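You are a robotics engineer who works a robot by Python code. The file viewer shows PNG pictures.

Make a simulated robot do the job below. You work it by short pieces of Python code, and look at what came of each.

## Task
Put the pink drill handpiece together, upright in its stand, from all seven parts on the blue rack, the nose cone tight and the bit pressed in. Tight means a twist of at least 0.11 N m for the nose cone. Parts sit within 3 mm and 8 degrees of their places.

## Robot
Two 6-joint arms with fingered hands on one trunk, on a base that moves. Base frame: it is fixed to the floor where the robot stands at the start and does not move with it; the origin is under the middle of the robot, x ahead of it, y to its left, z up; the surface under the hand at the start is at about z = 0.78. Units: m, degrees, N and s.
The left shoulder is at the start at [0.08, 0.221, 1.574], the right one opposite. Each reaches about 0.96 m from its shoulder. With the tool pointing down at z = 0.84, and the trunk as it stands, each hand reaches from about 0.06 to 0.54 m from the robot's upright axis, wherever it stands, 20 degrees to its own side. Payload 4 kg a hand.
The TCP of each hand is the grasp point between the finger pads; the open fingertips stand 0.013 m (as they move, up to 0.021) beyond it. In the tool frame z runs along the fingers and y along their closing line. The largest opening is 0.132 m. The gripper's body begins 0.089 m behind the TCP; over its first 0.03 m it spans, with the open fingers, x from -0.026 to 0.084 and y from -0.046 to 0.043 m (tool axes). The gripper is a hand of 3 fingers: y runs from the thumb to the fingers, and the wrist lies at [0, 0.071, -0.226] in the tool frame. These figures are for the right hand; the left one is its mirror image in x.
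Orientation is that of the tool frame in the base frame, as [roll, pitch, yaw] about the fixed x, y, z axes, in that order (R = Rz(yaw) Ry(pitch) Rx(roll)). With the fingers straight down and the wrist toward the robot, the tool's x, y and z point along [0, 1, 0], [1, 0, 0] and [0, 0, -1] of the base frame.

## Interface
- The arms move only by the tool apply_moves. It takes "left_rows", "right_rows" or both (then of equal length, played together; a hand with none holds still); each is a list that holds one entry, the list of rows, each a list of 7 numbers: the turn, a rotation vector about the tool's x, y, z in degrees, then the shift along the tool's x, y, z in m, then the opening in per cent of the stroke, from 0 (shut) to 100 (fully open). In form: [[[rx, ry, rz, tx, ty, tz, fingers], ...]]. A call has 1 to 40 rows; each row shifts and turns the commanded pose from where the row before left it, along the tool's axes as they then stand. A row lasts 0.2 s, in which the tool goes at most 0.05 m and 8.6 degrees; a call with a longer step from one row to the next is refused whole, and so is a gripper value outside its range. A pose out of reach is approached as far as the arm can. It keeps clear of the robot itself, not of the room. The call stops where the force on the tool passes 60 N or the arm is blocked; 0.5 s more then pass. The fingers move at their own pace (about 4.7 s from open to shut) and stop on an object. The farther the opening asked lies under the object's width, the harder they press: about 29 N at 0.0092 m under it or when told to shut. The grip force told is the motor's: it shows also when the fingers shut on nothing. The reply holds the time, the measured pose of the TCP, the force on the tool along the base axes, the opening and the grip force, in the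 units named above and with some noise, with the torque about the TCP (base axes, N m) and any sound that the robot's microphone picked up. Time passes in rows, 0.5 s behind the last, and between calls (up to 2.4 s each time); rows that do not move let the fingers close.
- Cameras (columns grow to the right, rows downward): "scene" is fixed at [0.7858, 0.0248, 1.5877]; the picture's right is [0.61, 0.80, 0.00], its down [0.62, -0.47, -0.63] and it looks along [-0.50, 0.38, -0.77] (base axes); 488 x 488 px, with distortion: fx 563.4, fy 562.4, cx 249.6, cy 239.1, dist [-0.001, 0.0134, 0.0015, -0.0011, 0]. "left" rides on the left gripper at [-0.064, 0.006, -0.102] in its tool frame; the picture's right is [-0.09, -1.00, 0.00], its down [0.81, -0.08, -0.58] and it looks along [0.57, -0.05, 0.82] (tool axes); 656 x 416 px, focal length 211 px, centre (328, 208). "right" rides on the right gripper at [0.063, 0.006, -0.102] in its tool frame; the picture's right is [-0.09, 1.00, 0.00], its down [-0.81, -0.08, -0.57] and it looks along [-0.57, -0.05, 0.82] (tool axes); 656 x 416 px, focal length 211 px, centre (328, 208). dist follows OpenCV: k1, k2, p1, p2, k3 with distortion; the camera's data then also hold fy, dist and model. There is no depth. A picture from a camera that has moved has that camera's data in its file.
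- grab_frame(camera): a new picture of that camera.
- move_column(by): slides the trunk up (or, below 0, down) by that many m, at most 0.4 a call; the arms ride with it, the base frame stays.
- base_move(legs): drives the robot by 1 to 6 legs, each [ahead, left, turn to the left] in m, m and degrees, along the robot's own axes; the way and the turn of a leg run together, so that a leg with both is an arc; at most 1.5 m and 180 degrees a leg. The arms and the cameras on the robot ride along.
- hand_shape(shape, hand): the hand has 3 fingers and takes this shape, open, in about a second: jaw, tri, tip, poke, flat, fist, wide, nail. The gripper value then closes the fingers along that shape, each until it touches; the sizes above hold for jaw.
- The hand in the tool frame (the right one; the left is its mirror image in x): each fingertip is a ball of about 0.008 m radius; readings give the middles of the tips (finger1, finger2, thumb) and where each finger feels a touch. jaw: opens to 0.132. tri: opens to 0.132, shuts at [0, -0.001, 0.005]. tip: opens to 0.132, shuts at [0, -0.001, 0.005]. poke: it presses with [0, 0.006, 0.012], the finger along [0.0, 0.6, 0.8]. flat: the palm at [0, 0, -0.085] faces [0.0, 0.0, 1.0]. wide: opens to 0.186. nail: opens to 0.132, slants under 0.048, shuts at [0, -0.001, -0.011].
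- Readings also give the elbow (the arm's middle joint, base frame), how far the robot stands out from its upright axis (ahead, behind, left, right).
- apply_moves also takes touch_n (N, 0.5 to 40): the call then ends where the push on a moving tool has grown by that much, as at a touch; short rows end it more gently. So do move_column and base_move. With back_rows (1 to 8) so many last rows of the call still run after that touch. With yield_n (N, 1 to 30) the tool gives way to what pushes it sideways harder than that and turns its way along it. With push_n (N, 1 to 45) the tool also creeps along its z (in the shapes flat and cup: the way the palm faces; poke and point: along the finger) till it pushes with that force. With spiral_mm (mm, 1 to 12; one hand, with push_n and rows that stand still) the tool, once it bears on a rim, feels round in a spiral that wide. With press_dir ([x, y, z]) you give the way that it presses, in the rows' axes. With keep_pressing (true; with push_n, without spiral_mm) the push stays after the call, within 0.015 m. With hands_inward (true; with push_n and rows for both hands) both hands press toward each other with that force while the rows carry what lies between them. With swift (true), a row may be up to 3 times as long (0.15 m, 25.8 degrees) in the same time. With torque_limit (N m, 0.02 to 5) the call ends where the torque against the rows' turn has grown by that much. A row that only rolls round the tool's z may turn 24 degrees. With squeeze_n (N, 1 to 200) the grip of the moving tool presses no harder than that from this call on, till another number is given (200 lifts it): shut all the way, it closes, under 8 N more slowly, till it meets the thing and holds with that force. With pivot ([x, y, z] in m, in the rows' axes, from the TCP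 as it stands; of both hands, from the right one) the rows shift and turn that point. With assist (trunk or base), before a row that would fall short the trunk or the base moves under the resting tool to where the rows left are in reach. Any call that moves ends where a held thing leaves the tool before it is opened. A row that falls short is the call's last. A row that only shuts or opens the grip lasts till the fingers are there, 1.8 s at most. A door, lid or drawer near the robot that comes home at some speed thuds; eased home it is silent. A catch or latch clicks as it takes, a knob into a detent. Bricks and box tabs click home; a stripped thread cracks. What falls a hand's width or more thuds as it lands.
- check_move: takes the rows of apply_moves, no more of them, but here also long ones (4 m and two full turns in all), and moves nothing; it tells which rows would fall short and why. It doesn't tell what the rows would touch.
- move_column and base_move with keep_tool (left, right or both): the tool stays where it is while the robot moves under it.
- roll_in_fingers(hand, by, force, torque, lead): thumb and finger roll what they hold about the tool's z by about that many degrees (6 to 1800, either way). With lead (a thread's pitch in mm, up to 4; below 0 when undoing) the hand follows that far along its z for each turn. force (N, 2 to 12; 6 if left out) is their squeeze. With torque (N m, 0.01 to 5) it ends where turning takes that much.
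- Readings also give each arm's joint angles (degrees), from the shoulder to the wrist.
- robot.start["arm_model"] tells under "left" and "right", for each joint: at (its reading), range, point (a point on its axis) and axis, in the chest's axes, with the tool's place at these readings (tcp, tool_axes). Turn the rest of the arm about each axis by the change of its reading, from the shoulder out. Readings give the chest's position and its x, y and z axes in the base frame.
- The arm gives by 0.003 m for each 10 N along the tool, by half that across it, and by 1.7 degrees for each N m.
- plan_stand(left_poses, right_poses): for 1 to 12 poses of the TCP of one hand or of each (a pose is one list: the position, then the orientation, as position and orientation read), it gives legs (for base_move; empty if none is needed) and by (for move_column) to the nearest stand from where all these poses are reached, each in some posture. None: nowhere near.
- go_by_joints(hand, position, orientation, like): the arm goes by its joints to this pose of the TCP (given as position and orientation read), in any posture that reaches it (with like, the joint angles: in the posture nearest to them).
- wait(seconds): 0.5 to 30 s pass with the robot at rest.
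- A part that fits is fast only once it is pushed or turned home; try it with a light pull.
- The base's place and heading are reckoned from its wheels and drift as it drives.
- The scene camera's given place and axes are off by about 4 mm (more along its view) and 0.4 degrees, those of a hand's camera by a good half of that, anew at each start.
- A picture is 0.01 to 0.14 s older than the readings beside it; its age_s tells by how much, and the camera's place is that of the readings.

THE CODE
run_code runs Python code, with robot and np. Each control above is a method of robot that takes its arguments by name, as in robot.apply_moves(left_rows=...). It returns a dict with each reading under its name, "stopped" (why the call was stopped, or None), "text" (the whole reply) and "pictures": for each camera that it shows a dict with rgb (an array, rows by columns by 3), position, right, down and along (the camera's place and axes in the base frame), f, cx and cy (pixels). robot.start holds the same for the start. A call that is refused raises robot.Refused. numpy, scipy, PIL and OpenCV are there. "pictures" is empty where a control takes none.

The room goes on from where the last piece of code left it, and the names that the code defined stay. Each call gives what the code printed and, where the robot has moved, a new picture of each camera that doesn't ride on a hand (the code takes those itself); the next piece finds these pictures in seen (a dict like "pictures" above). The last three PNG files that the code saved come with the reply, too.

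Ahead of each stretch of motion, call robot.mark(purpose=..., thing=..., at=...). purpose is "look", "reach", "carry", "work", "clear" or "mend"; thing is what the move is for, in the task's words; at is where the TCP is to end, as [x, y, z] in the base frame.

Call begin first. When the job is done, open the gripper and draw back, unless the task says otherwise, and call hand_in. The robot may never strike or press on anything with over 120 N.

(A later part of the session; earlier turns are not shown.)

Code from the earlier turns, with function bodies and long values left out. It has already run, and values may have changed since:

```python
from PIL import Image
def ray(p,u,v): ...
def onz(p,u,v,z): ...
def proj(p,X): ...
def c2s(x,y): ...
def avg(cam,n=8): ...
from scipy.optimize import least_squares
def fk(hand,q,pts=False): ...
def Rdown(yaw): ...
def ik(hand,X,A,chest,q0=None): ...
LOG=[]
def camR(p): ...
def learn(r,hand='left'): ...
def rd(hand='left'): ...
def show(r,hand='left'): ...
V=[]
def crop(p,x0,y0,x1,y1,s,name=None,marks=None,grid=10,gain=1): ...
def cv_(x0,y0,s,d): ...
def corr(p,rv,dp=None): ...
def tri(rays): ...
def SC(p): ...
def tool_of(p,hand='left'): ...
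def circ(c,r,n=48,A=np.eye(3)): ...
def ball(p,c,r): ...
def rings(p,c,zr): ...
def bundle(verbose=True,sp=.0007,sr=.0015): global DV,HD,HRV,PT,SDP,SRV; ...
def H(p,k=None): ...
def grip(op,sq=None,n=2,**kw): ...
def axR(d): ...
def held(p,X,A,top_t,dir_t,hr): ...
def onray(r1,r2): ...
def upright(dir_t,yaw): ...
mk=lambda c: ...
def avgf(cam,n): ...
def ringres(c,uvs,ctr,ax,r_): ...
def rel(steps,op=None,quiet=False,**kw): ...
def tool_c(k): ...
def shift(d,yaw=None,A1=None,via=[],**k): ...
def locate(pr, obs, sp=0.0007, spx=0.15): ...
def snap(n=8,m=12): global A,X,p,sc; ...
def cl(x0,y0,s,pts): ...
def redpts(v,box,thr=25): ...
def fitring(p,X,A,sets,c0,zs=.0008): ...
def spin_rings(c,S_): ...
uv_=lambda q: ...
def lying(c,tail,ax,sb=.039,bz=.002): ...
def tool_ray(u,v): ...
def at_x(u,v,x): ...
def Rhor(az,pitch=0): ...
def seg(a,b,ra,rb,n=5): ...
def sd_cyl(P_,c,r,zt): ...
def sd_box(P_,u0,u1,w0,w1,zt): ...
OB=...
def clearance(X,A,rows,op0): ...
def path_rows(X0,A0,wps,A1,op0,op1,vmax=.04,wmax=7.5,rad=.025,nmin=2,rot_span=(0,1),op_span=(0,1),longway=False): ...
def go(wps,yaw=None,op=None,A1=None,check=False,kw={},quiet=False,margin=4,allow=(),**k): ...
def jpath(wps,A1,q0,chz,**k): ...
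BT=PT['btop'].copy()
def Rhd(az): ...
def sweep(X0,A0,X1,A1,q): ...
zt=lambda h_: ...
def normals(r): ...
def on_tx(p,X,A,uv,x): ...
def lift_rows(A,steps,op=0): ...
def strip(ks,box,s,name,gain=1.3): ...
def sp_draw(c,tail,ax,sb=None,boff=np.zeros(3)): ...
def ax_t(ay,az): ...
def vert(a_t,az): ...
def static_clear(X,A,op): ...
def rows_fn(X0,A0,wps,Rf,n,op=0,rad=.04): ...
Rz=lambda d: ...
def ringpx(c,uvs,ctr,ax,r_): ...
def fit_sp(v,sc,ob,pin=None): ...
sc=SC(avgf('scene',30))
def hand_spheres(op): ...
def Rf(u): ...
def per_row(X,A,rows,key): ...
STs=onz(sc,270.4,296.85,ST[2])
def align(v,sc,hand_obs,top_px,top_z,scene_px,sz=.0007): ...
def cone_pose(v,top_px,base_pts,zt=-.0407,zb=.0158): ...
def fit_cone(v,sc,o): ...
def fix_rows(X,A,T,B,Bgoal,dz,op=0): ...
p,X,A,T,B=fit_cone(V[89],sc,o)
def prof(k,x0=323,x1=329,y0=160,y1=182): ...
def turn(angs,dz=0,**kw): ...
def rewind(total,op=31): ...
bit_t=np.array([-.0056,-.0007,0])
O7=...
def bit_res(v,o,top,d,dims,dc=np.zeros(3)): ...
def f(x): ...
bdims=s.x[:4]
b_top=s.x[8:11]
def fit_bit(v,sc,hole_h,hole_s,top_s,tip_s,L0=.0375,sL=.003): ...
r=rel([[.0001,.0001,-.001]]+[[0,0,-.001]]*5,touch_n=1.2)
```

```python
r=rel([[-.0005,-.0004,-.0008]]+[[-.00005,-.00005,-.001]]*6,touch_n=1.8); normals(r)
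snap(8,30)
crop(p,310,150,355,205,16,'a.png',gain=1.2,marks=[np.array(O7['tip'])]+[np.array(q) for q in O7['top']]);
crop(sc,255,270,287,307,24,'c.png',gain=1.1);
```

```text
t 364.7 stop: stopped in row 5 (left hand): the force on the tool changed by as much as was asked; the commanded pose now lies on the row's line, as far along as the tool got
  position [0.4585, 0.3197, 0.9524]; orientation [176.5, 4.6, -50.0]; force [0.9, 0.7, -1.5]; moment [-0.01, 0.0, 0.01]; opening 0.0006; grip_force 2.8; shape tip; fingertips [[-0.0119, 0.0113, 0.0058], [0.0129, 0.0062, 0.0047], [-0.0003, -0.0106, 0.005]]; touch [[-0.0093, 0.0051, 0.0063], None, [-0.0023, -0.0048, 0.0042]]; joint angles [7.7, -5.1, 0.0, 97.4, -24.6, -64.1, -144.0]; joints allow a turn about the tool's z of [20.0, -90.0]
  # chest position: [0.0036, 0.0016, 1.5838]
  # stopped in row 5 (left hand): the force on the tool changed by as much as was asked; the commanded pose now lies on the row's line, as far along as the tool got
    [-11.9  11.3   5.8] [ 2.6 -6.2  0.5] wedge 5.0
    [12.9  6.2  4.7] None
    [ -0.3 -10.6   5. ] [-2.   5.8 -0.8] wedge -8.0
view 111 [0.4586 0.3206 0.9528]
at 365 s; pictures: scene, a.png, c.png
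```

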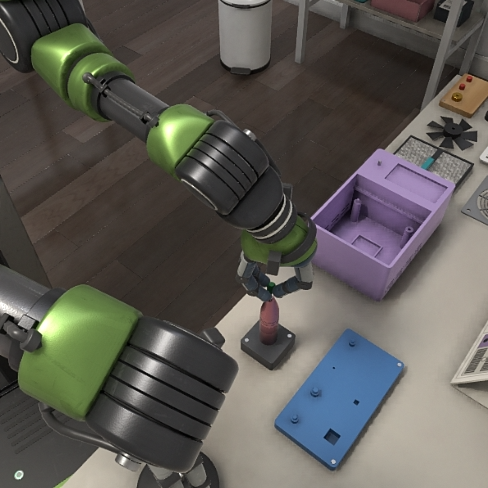

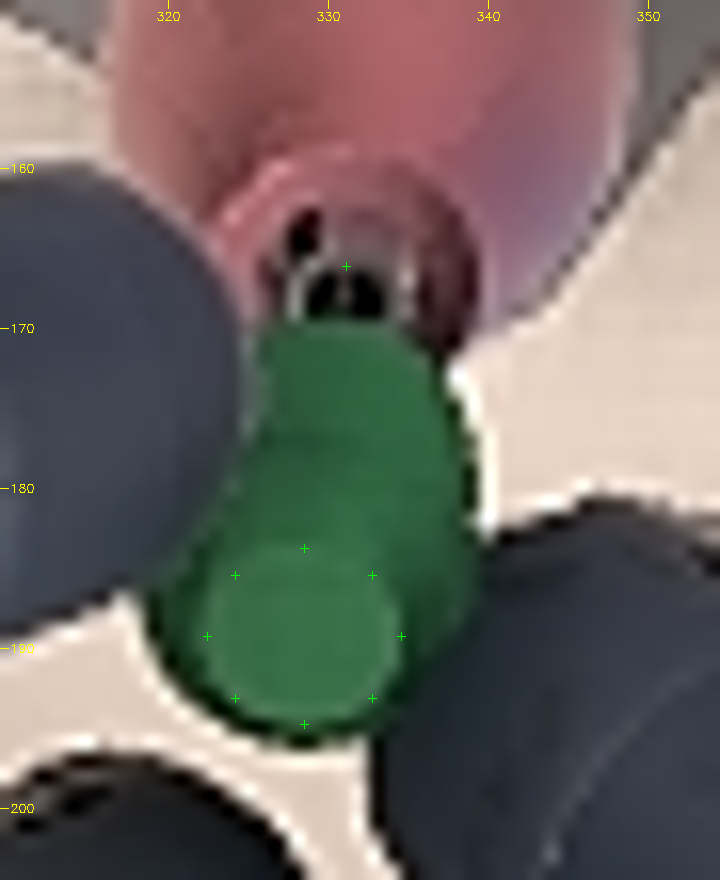

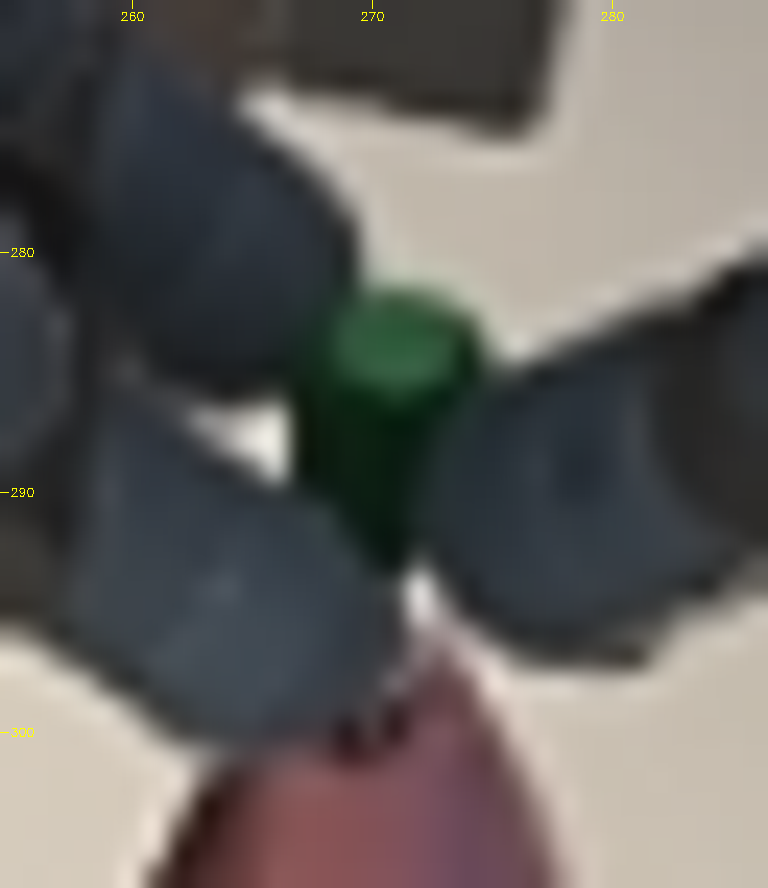

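```python
robot.mark(purpose='work',thing='bit',at=[0.4586,0.320,0.945])
r=grip(0,10,2); normals(r)
snap(8,12); crop(p,310,150,355,205,16,'b.png',gain=1.2,marks=[np.array(O7['tip'])]+[np.array(q) for q in O7['top']]);
assert r['left_touch'][0] and r['left_touch'][2]
r=rel([[0,0,-.0007]]*6,touch_n=5); normals(r)
snap(8,30)
crop(p,310,150,355,205,16,'a.png',gain=1.2,marks=[np.array(O7['tip'])]+[np.array(q) for q in O7['top']]);
crop(sc,255,270,287,307,24,'c.png',gain=1.1);
```

```text
t 365.5 stop: None
  position [0.4583, 0.32, 0.9527]; orientation [176.5, 4.6, -50.0]; force [-0.9, 0.2, 0.5]; mean force [-0.3, -0.19, -0.43]; moment [-0.03, 0.0, 0.05]; opening 0.0019; grip_force 9.9; shape tip; fingertips [[-0.0114, 0.0115, 0.0063], [0.0117, 0.0019, 0.0014], [0.0002, -0.0098, 0.0028]]; touch [[-0.0083, 0.0061, 0.0056], None, [-0.0037, -0.0025, 0.0034]]; joint angles [7.8, -5.1, 0.0, 97.5, -24.6, -64.1, -144.0]; joints allow a turn about the tool's z of [20.0, -90.0]
  # chest position: [0.0034, 0.0016, 1.5839]
    [-11.4  11.5   6.3] [ 3.1 -5.4 -0.7] wedge -7.0
    [11.7  1.9  1.4] None
    [ 0.2 -9.8  2.8] [-3.9  7.3  0.6] wedge 5.0
view 112 [0.4584 0.3208 0.9529]
t 367.1 stop: None
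  position [0.4589, 0.319, 0.949]; orientation [176.6, 4.9, -50.0]; force [-0.4, -0.4, 3.5]; moment [0.03, 0.07, -0.01]; opening 0.002; grip_force 9.8; shape tip; fingertips [[-0.0121, 0.0109, 0.006], [0.0117, 0.0019, 0.0014], [0.0002, -0.0098, 0.0028]]; touch [[-0.0091, 0.0066, 0.0051], None, [-0.0024, -0.004, 0.0046]]; joint angles [7.5, -4.9, 0.0, 96.8, -24.9, -63.8, -143.5]; joints allow a turn about the tool's z of [20.0, -90.0]
  # chest position: [0.0037, 0.0019, 1.584]
    [-12.1  10.9   6. ] [ 3.  -4.3 -0.9] wedge -12.0
    [11.7  1.9  1.4] None
    [ 0.2 -9.8  2.8] [-2.6  5.8  1.8] wedge 17.0
view 113 [0.4591 0.3183 0.9501]
at 367 s; pictures: scene, b.png, a.png, c.png
```

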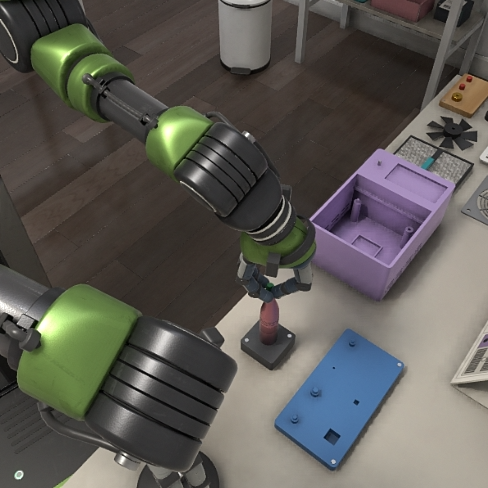

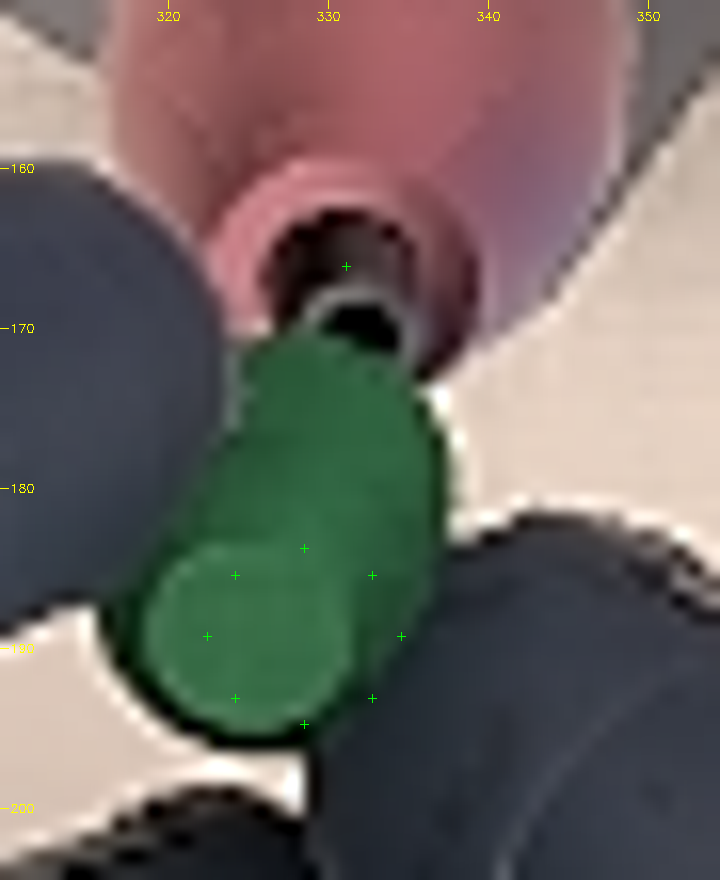

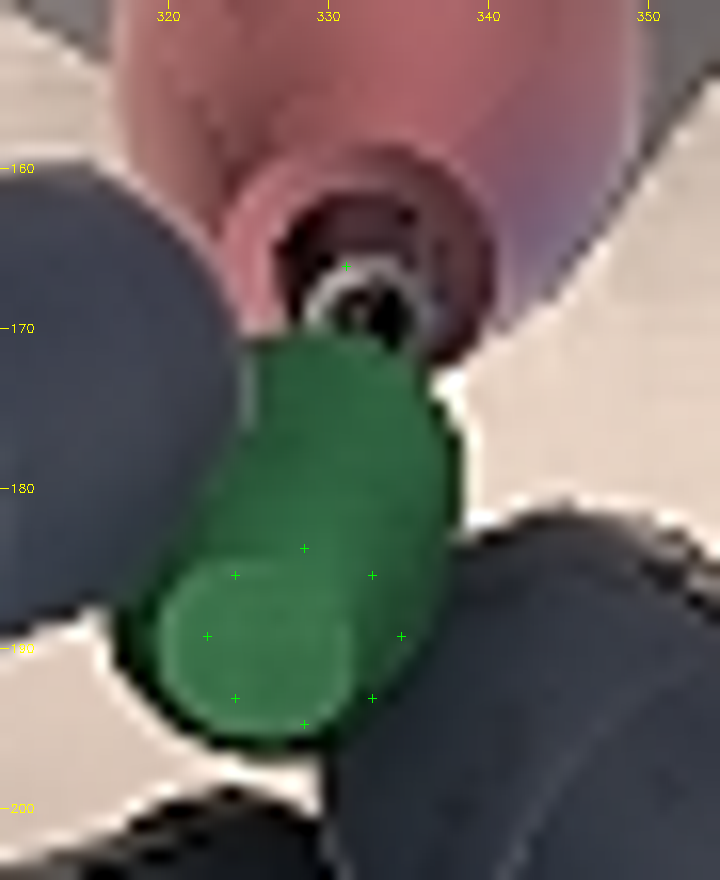

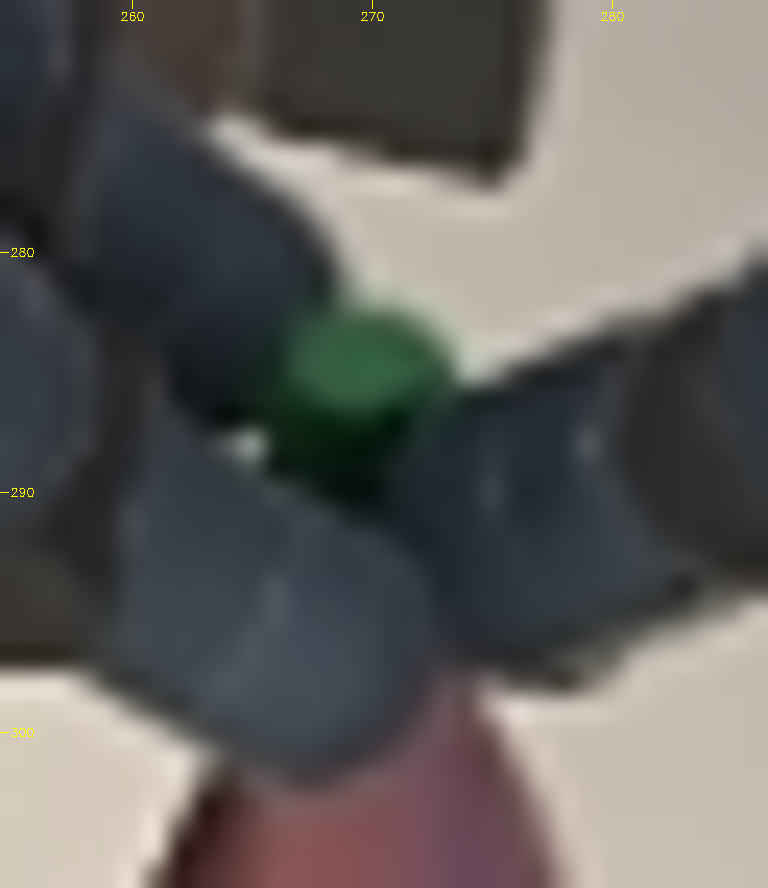

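```python
CT=np.r_[BT[:2]+[0,0.0001],BT[2]+.048]
def top3(v,cone_h,top_h,top_s,zt=None):
    X0,A0=tool_of(v)
    def f(x):
        c=H(v);c['position']=c['position']+x[:3];T=CT+x[3:6]
        return np.r_[x[:3]/.0012,(proj(c,CT)-cone_h)/.3,(proj(c,T)-top_h)/.3,(proj(sc,T)-top_s)/.25]
    s=least_squares(f,[0,0,0,0,0,.035],x_scale=.001); print('top-CT',s.x[3:]*1000,'tool',A0.T@(CT+s.x[3:]-X0-s.x[:3])*1000,np.round(s.fun,1)); return X0+s.x[:3],CT+s.x[3:]
print(proj(sc,CT))
top3(V[108],cl(305,140,14,[(391,301)])[0],cl(305,140,14,[(337,697)])[0],cl(255,268,24,[(390,277)])[0])
top3(V[109],cl(315,150,22,[(364,297)])[0],cl(305,140,14,[(337,697)])[0],cl(255,268,24,[(400,343)])[0])
top3(V[110],cl(310,150,16,[(328,253)])[0],cl(310,150,16,[(304,636)])[0],cl(255,268,24,[(404,395)])[0])
top3(V[111],cl(310,150,16,[(343,273)])[0],cl(310,150,16,[(304,636)])[0],cl(255,270,24,[(393,345)])[0])
Xc,T=top3(V[113],cl(310,150,16,[(360,272)])[0],cl(310,150,16,[(257,646)])[0],cl(255,270,24,[(352,364)])[0])
crop(p,318,153,346,180,30,'a.png',gain=2,marks=[np.array(cl(310,150,16,[(360,272)])[0])]);
```

```text
[270.2344 298.4891]
top-CT [-0.0504 -0.8248 48.2254] tool [ 510.7004  317.6273 1018.2428] [-1.  -0.7 -0.   0.3 -0.  -0.4 -0.   0.8  0.1]
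top-CT [ 0.8152 -0.5099 42.4564] tool [ 510.8029  317.6207 1018.4187] [-0.5 -0.  -0.1  0.5 -0.1 -0.4 -0.   0.8  0.1]
top-CT [ 1.1681 -0.2309 37.4551] tool [ 511.2158  317.6282 1019.1625] [-0.4  0.1 -0.1  0.5 -0.  -0.4 -0.   0.9  0.1]
top-CT [ 0.2304 -0.2203 36.5736] tool [ 511.2448  317.6287 1019.2119] [-0.2 -1.3  0.3  0.4  0.2 -0.5 -0.   0.9  0.1]
top-CT [-0.9031 -2.4782 35.3876] tool [ 510.8157  319.2657 1017.5333] [-0.5 -0.6  0.1  0.2  0.  -0.2 -0.   0.5  0.1]
at 367 s; pictures: a.png
```

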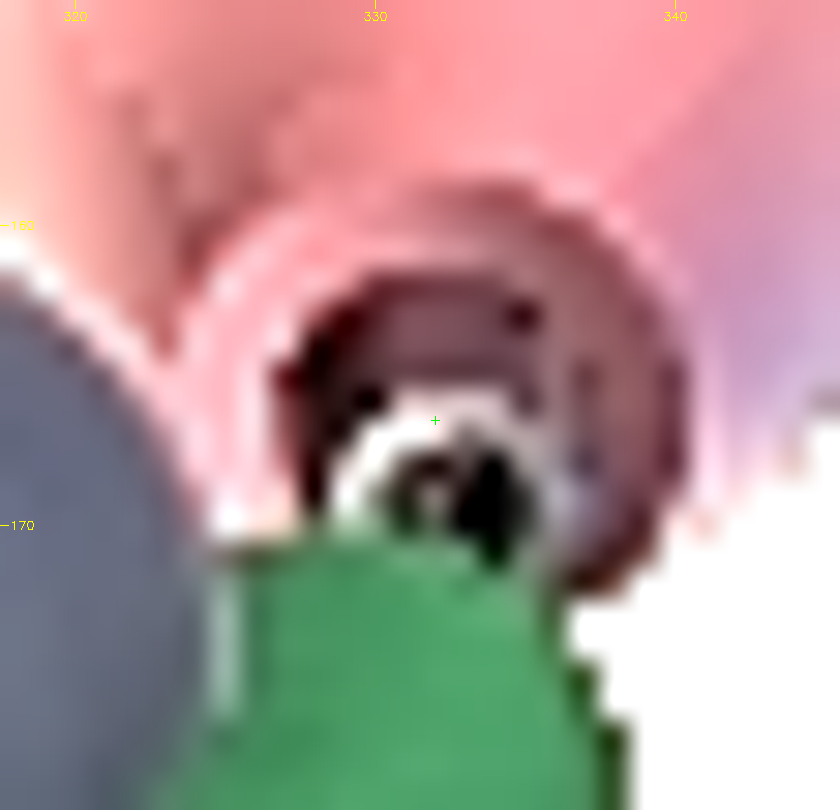

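```python
X,A=Xc,tool_of(V[113])[1]
B=STs+[.0006,-.0003,-.003]
rows=fix_rows(X,A,T,B,STs+[.0002,0,0],[.0002,.0002,.0002,.0004,.0004,0,0,0])
r=robot.apply_moves(left_rows=[rows]); LOG.append(r); show(r); normals(r)
def look():
    snap(8,20)
    a=crop(p,310,150,355,205,14,gain=1.3,marks=[np.array(cl(310,150,16,[(257,646)])[0]),np.array(cl(310,150,16,[(360,272)])[0])])
    b=crop(sc,255,272,287,307,22,gain=1.2,marks=[np.array(cl(255,270,24,[(352,364)])[0])])
    Image.fromarray(np.hstack([a,b])).save('a.png')
look()
```

```text
t 368.4 stop: stopped in row 4 (left hand): the held thing left the tool; the commanded pose is now the measured one
  position [0.5005, 0.3894, 0.9068]; orientation [172.1, 3.1, -50.5]; force [1.0, -0.4, -0.7]; moment [-0.01, -0.01, 0.03]; opening 0.0; grip_force 3.2; shape tip; fingertips [[-0.0125, 0.0058, 0.004], [0.0128, 0.0055, 0.0035], [0.0006, -0.0053, 0.0017]]; joint angles [18.5, 7.0, 0.0, 76.7, -16.4, -55.2, -154.0]; joints allow a turn about the tool's z of [10.0, -140.0]
  # chest position: [0.0028, 0.0001, 1.5838]
  # stopped in row 4 (left hand): the held thing left the tool; the commanded pose is now the measured one
    [-12.5   5.8   4. ] None
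    [12.8  5.5  3.5] None
    [ 0.6 -5.3  1.7] None
view 114 [0.5571 1.0363 1.8986]
at 368 s; pictures: scene, a.png
```

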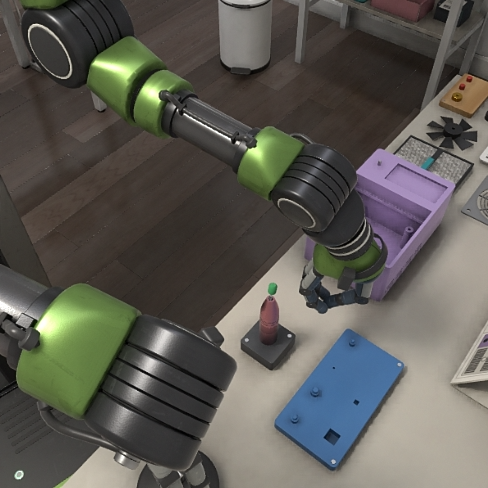

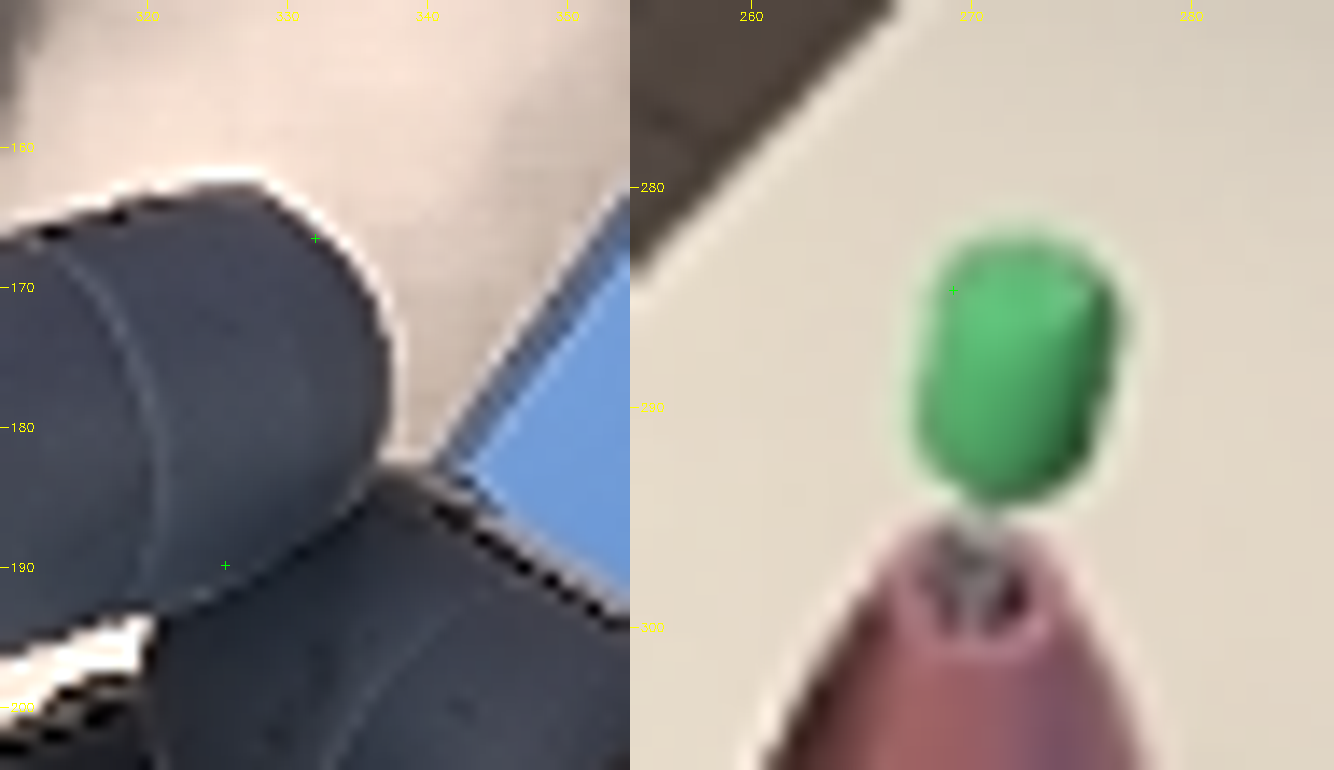

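```python
CONET=CT.copy(); CT=np.array([-.0635,.0065,-.102])
snap(8,30)
Image.fromarray(p['rgb'].astype(np.uint8)).save('b.png')
print(proj(p,CONET),proj(p,CONET+[0,0,.035]))
m=rings(sc,BT,[(BT[2]-.008,.0142),(CONET[2],.0062)])+[proj(sc,PT['sA']),proj(sc,PT['sB'])]
Image.fromarray(np.hstack([crop(sc,235,275,300,375,10),crop(sc,235,275,300,375,10,marks=m)])).save('c.png')
u,v=proj(p,CONET+[0,0,.012]).astype(int)
crop(p,u-60,v-55,u+60,v+55,8,'a.png',marks=rings(p,BT,[(BT[2]-.008,.0142),(CONET[2],.0062)])+[proj(p,CONET+[0,0,.035])]);
```

```text
view 115 [0.5016 0.3877 0.9077]
[197.2637 213.2684] [148.3579 253.6912]
at 368 s; pictures: b.png, c.png, a.png
```

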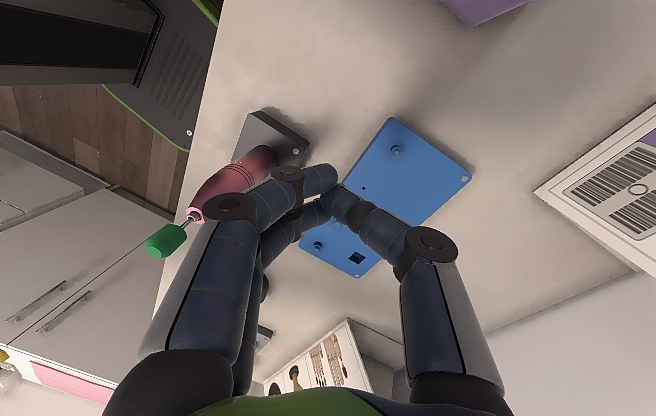

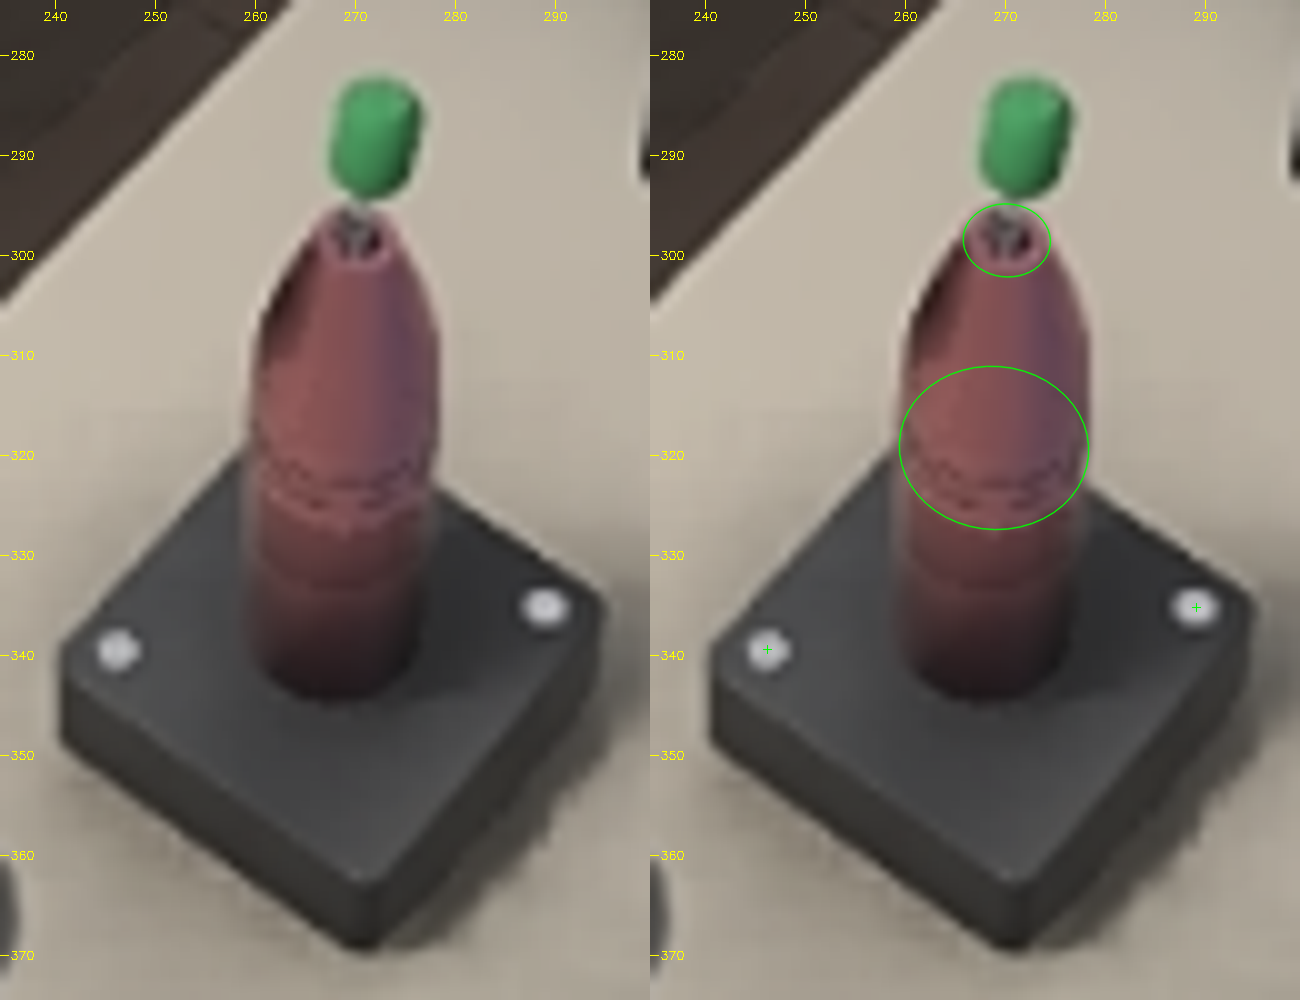

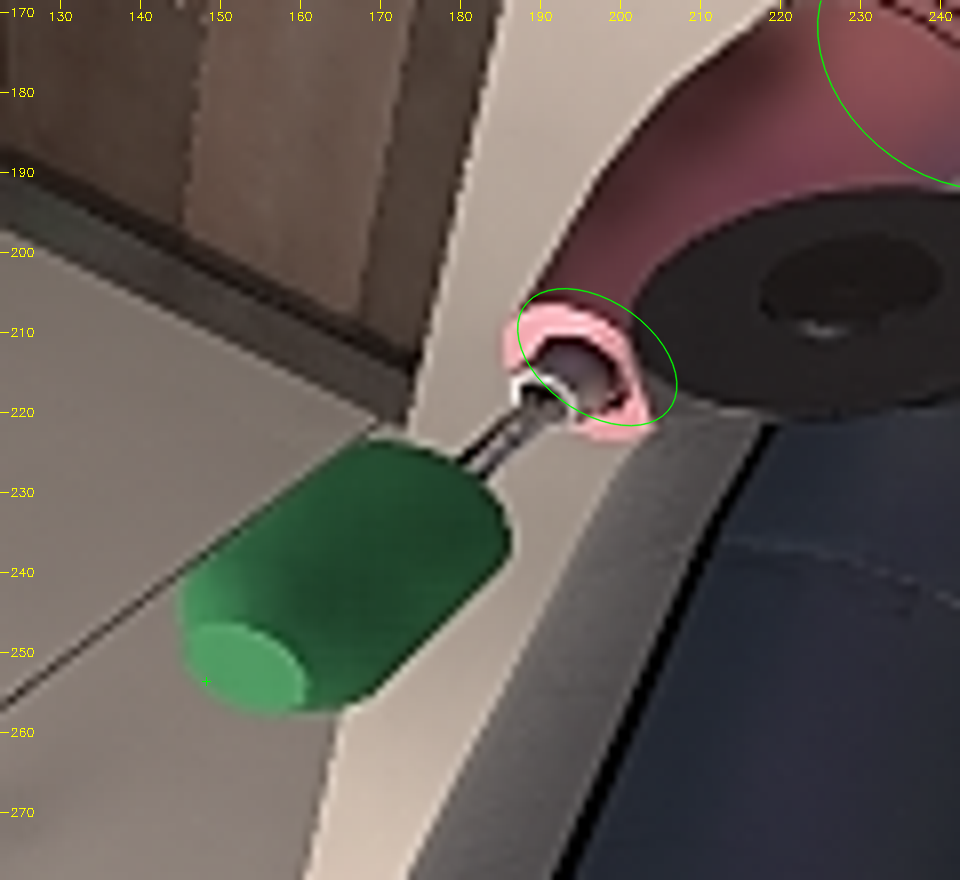

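```python
def top3(v,cone_h,top_h,top_s):
    X0,A0=tool_of(v)
    def f(x):
        c=H(v);c['position']=c['position']+x[:3];T=CONET+x[3:6]
        return np.r_[x[:3]/.0012,(proj(c,CONET)-cone_h)/.3,(proj(c,T)-top_h)/.3,(proj(sc,T)-top_s)/.3]
    s=least_squares(f,[0,0,0,0,0,.035],x_scale=.001); print('top-cone',s.x[3:]*1000,np.round(s.fun,1))
    c=H(v);c['position']=c['position']+s.x[:3]
    return c,X0+s.x[:3],CONET+s.x[3:]
pc,Xc,T=top3(V[115],*cl(u-60,v-55,8,[(578,372),(245,667)]),np.array([272.9,284.6]))
S0=onz(pc,*cl(u-60,v-55,8,[(545,402)])[0],CONET[2]+.004); print('hole',(S0-CONET)*1000)
dd=(S0-T)/np.linalg.norm(S0-T); print('lean',np.degrees(np.arccos(-dd[2])),'len out',np.linalg.norm(S0-T))
def bit_draw(c,T,dd): return [proj(c,circ(T+dd*h,r_,A=axR(dd))) for h,r_ in [(0,.00336),(.0031,.006),(.0158,.006)]]
crop(pc,135,195,215,265,11,'a.png',marks=bit_draw(pc,T,dd)+rings(pc,CONET,[(CONET[2],.0062),(CONET[2],.0037)]))
crop(sc,258,277,286,305,26,'c.png',marks=bit_draw(sc,T,dd));
```

```text
top-cone [ 1.1404  2.6898 32.9052] [ 0.2  1.  -0.9  0.5  0.  -0.3 -0.1  0.6  0.8]
hole [0.1081 0.0924 4.    ]
lean 5.523174400588129 len out 0.02903997292799599
at 368 s; pictures: a.png, c.png
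```

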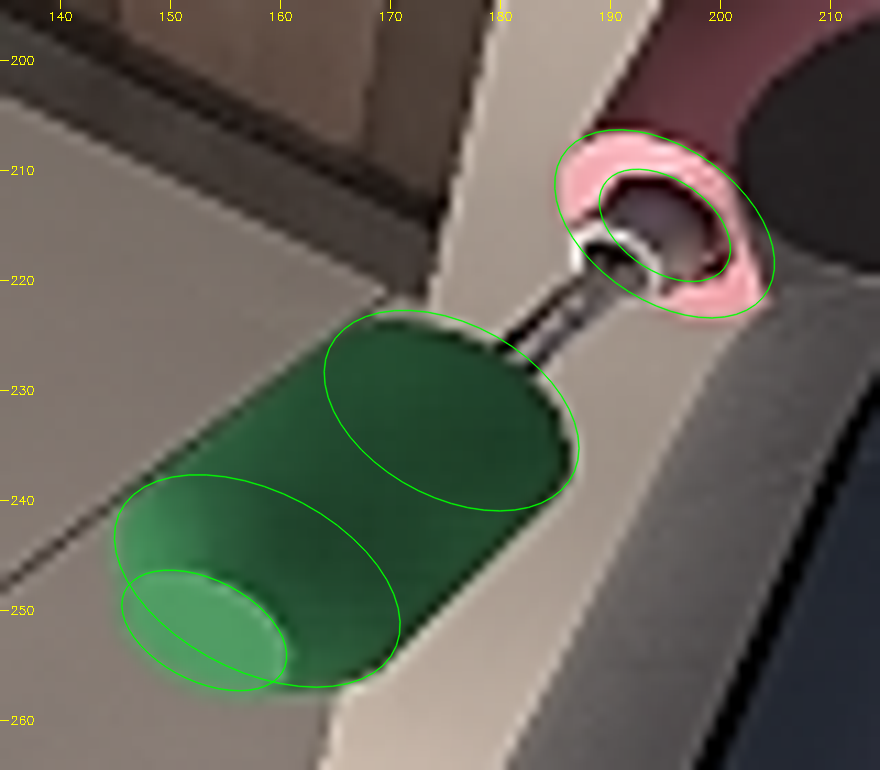

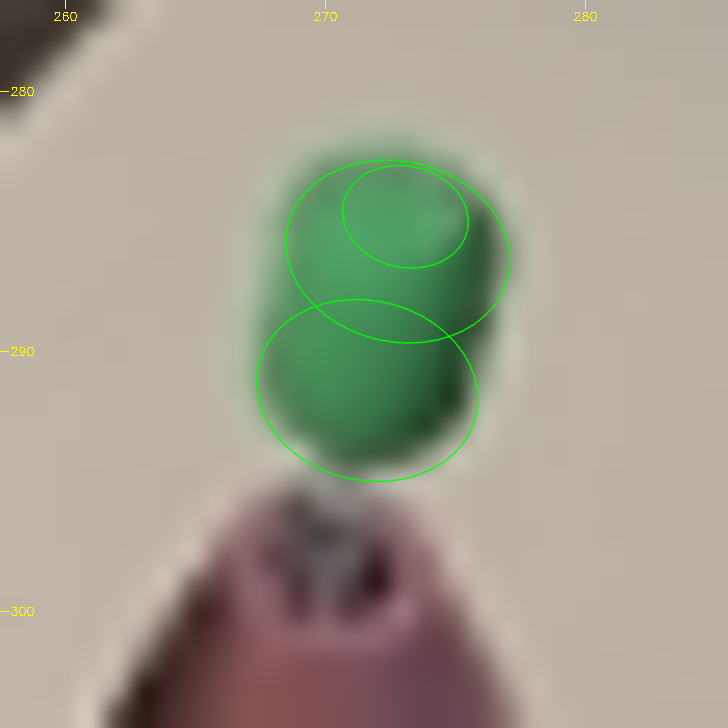

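```python
T=T+[-.0003,-.0002,.0003]
OB['bit']=lambda q:sd_cyl(q,T,.0075,T[2]+.0005)
X,A=rd(); assert np.linalg.norm(X-[0.5005,0.3894,0.9068])<.005
A1=Rdown(-50); nail=np.array([.0006,-.0205,.0138]); P0=np.r_[T[:2]*.75+CONET[:2]*.25,T[2]]
Xp=P0-A1@nail; print(Xp)
robot.mark(purpose='mend',thing='bit',at=[float(v) for v in Xp])
r=go([X+[0,0,.07],Xp+[.002,.004,.025],Xp+[0,0,.006]],A1=A1,op=14,vmax=.012,rad=.03,op_span=(.4,.8))
snap(8,30)
crop(p,325,150,395,220,12,'a.png',gain=1.3,marks=bit_draw(p,T,dd)[:1]+[proj(p,CONET)]+[(proj(p,np.array([X+A@(nail+[s_,0,.006]) for s_ in(-.005,.005)])),(255,0,0))])
crop(sc,250,262,295,305,20,'c.png',gain=1.1,marks=[(proj(sc,np.array([X+A@(nail+[s_,0,0]) for s_ in(-.005,.005)])),(255,0,0))]);
```

```text
[0.438  0.3121 0.9639]
17 rows; clearance {'spindle': 35.3, 'bit': 6.7}
t 372.3 stop: None
  position [0.4399, 0.314, 0.9692]; orientation [-180.0, 0.4, -49.9]; force [-0.1, -0.7, 0.3]; moment [-0.02, 0.0, 0.01]; opening 0.0182; grip_force 0.0; shape tip; fingertips [[-0.0121, 0.0177, 0.0053], [0.0123, 0.0171, 0.0047], [0.0002, -0.0181, 0.0038]]; joint angles [8.7, -11.4, 0.0, 105.7, -22.8, -60.6, -143.5]; joints allow a turn about the tool's z of [20.0, -90.0]
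  # chest position: [0.0031, 0.0025, 1.5833]
view 116 [0.4397 0.3143 0.968 ]
at 372 s; pictures: scene, a.png, c.png
```

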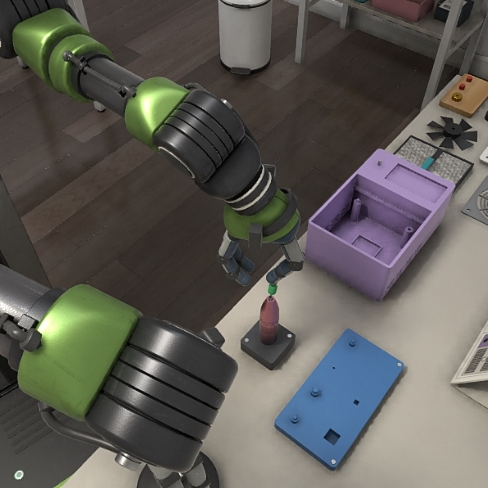

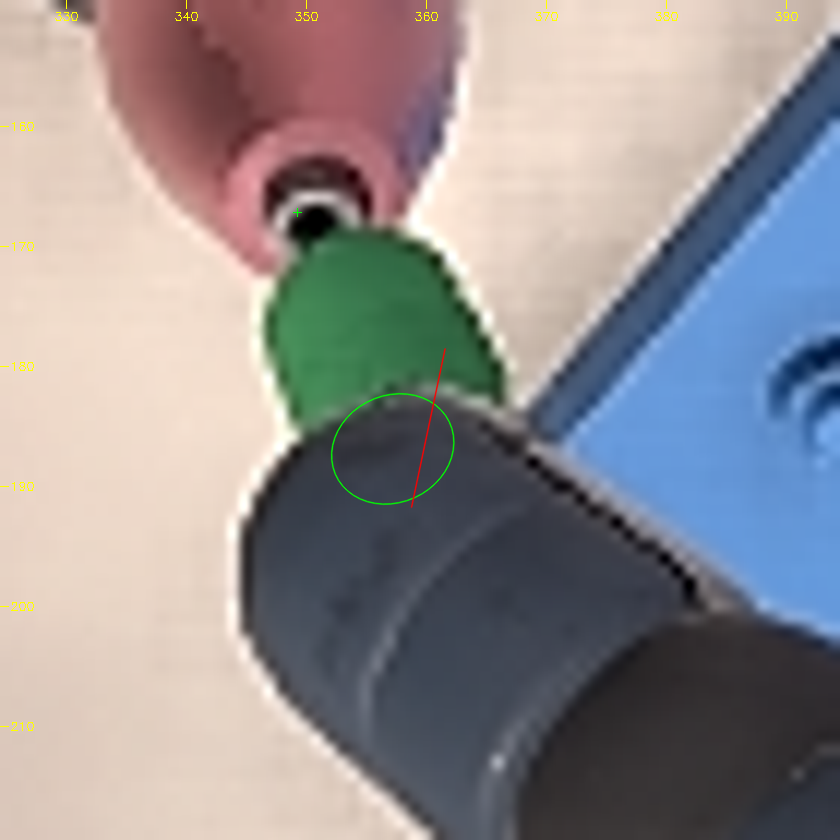

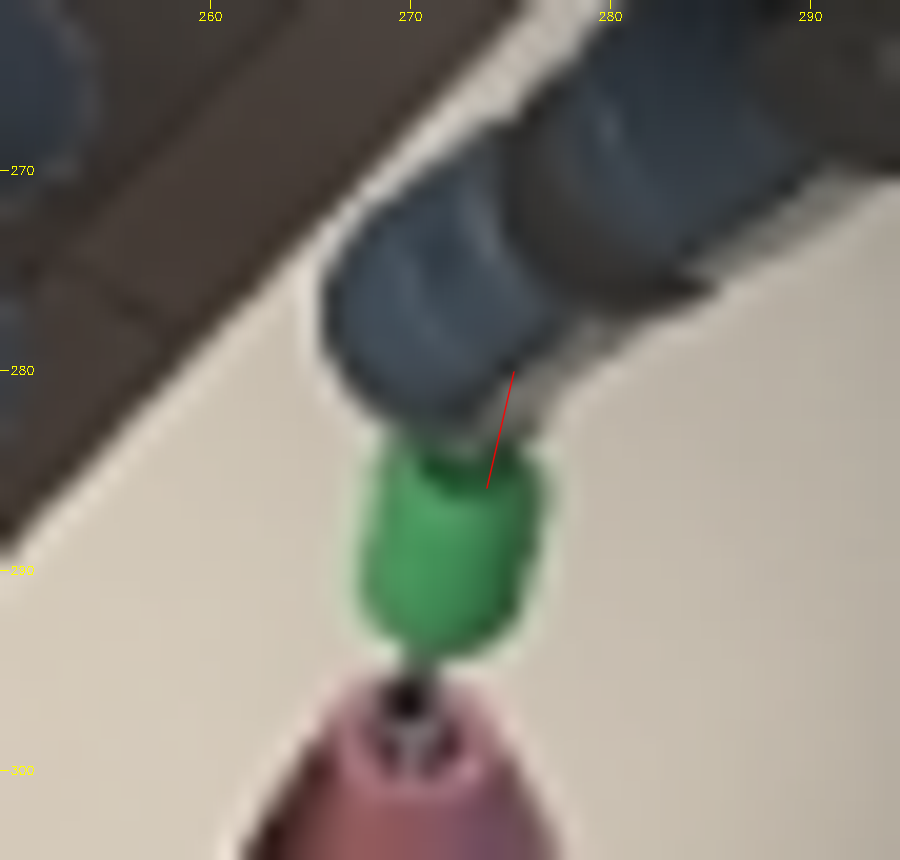

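```python
robot.mark(purpose='work',thing='bit',at=[0.438,0.312,0.959])
d=A@np.array([-.0004,.0016,0]); d[2]=0; assert np.linalg.norm(d)<.002
r=rel([d*.6+[0,0,-.0012],d*.4+[0,0,-.0015],[0,0,-.0015]]+[[0,0,-.001]]*13,touch_n=12); normals(r)
snap(8,30)
crop(p,325,150,395,220,12,'a.png',gain=1.3)
crop(sc,250,262,295,305,20,'c.png',gain=1.1);
```

```text
t 376.2 stop: stopped in row 16 (left hand): the force on the tool changed by as much as was asked; the commanded pose now lies on the row's line, as far along as the tool got
  position [0.439, 0.313, 0.9599]; orientation [-179.1, 0.0, -50.0]; force [-0.3, -0.5, 4.3]; moment [0.05, -0.08, -0.06]; opening 0.0182; grip_force 0.0; shape tip; fingertips [[-0.0121, 0.0177, 0.0053], [0.0123, 0.0171, 0.0047], [-0.0008, -0.0198, 0.0052]]; touch [None, None, [0.0032, -0.0215, 0.0151]]; joint angles [8.4, -11.9, 0.0, 104.3, -23.7, -58.2, -142.1]; joints allow a turn about the tool's z of [20.0, -90.0]
  # chest position: [0.0027, 0.0022, 1.5832]
  # heard: snap
  # stopped in row 16 (left hand): the force on the tool changed by as much as was asked; the commanded pose now lies on the row's line, as far along as the tool got
    [-12.1  17.7   5.3] None
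    [12.3 17.1  4.7] None
    [ -0.8 -19.8   5.2] [ 4.  -1.7  9.9] wedge 80.0
view 117 [0.4389 0.3131 0.9605]
at 376 s; pictures: scene, a.png, c.png
```

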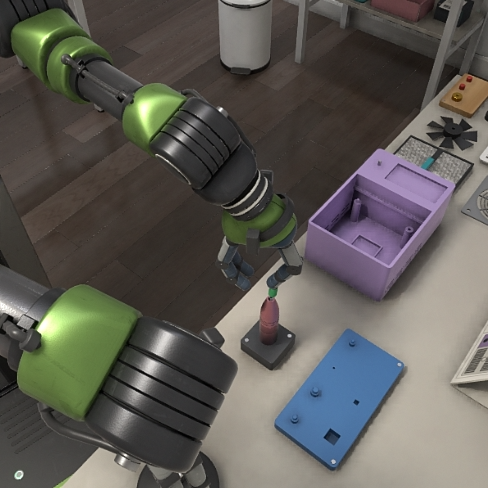

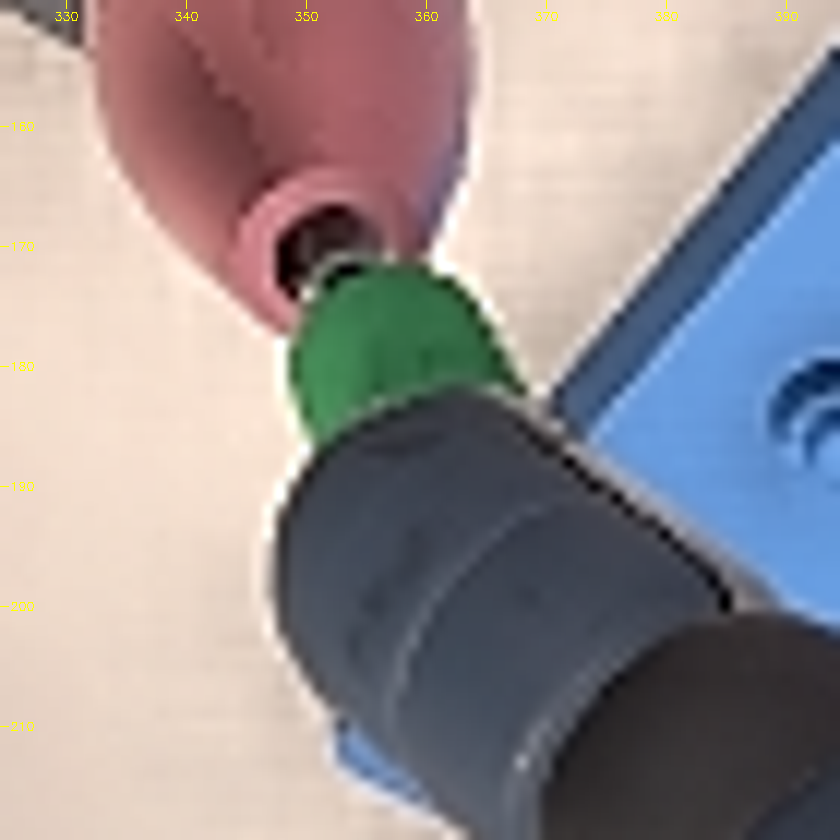

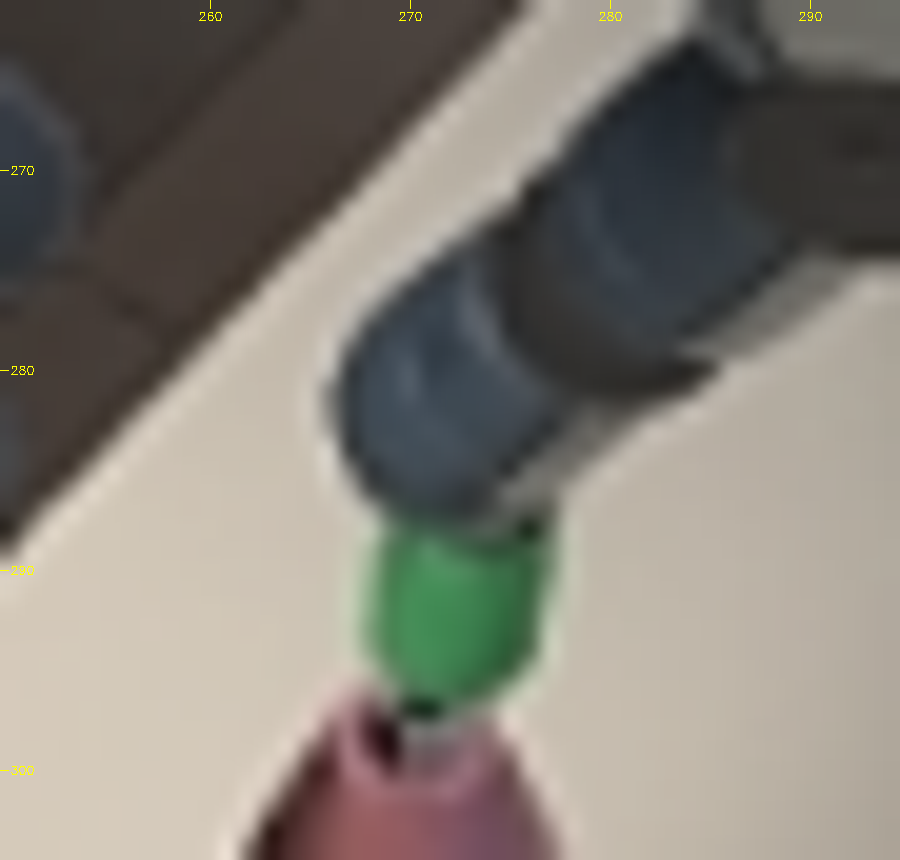

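```python
X,A=rd(); A1=Rdown(-50); Xq=np.r_[CONET[:2]+[.0008,.0008],.964]-A1@bit_t
OB['bit']=lambda q:sd_cyl(q,CONET+[.001,.001,0],.0075,.946)
robot.mark(purpose='work',thing='bit',at=[float(Xq[0]),float(Xq[1]),.941])
assert np.linalg.norm(Xq-X)<.03
r=go([X+[0,0,.008],Xq+[0,0,.003],Xq],A1=A1,vmax=.006,rad=.006,allow=('bit',))
snap(8,30)
crop(p,305,140,360,205,14,'a.png',gain=1.4)
crop(sc,250,270,295,310,20,'c.png',gain=1.1);
```

```text
7 rows; clearance {'spindle': 27.1, 'bit': 3.1}
t 378.0 stop: None
  position [0.457, 0.3195, 0.9595]; orientation [179.2, 0.0, -50.0]; force [-0.2, 0.2, 1.1]; moment [-0.01, 0.01, -0.01]; opening 0.0181; grip_force 0.0; shape tip; fingertips [[-0.0121, 0.0177, 0.0053], [0.0123, 0.0171, 0.0047], [0.0003, -0.0178, 0.0029]]; joint angles [9.4, -8.6, 0.0, 101.8, -21.8, -59.8, -144.1]; joints allow a turn about the tool's z of [20.0, -90.0]
  # chest position: [0.0031, 0.0024, 1.5833]
view 118 [0.4552 0.3183 0.9618]
at 378 s; pictures: scene, a.png, c.png
```

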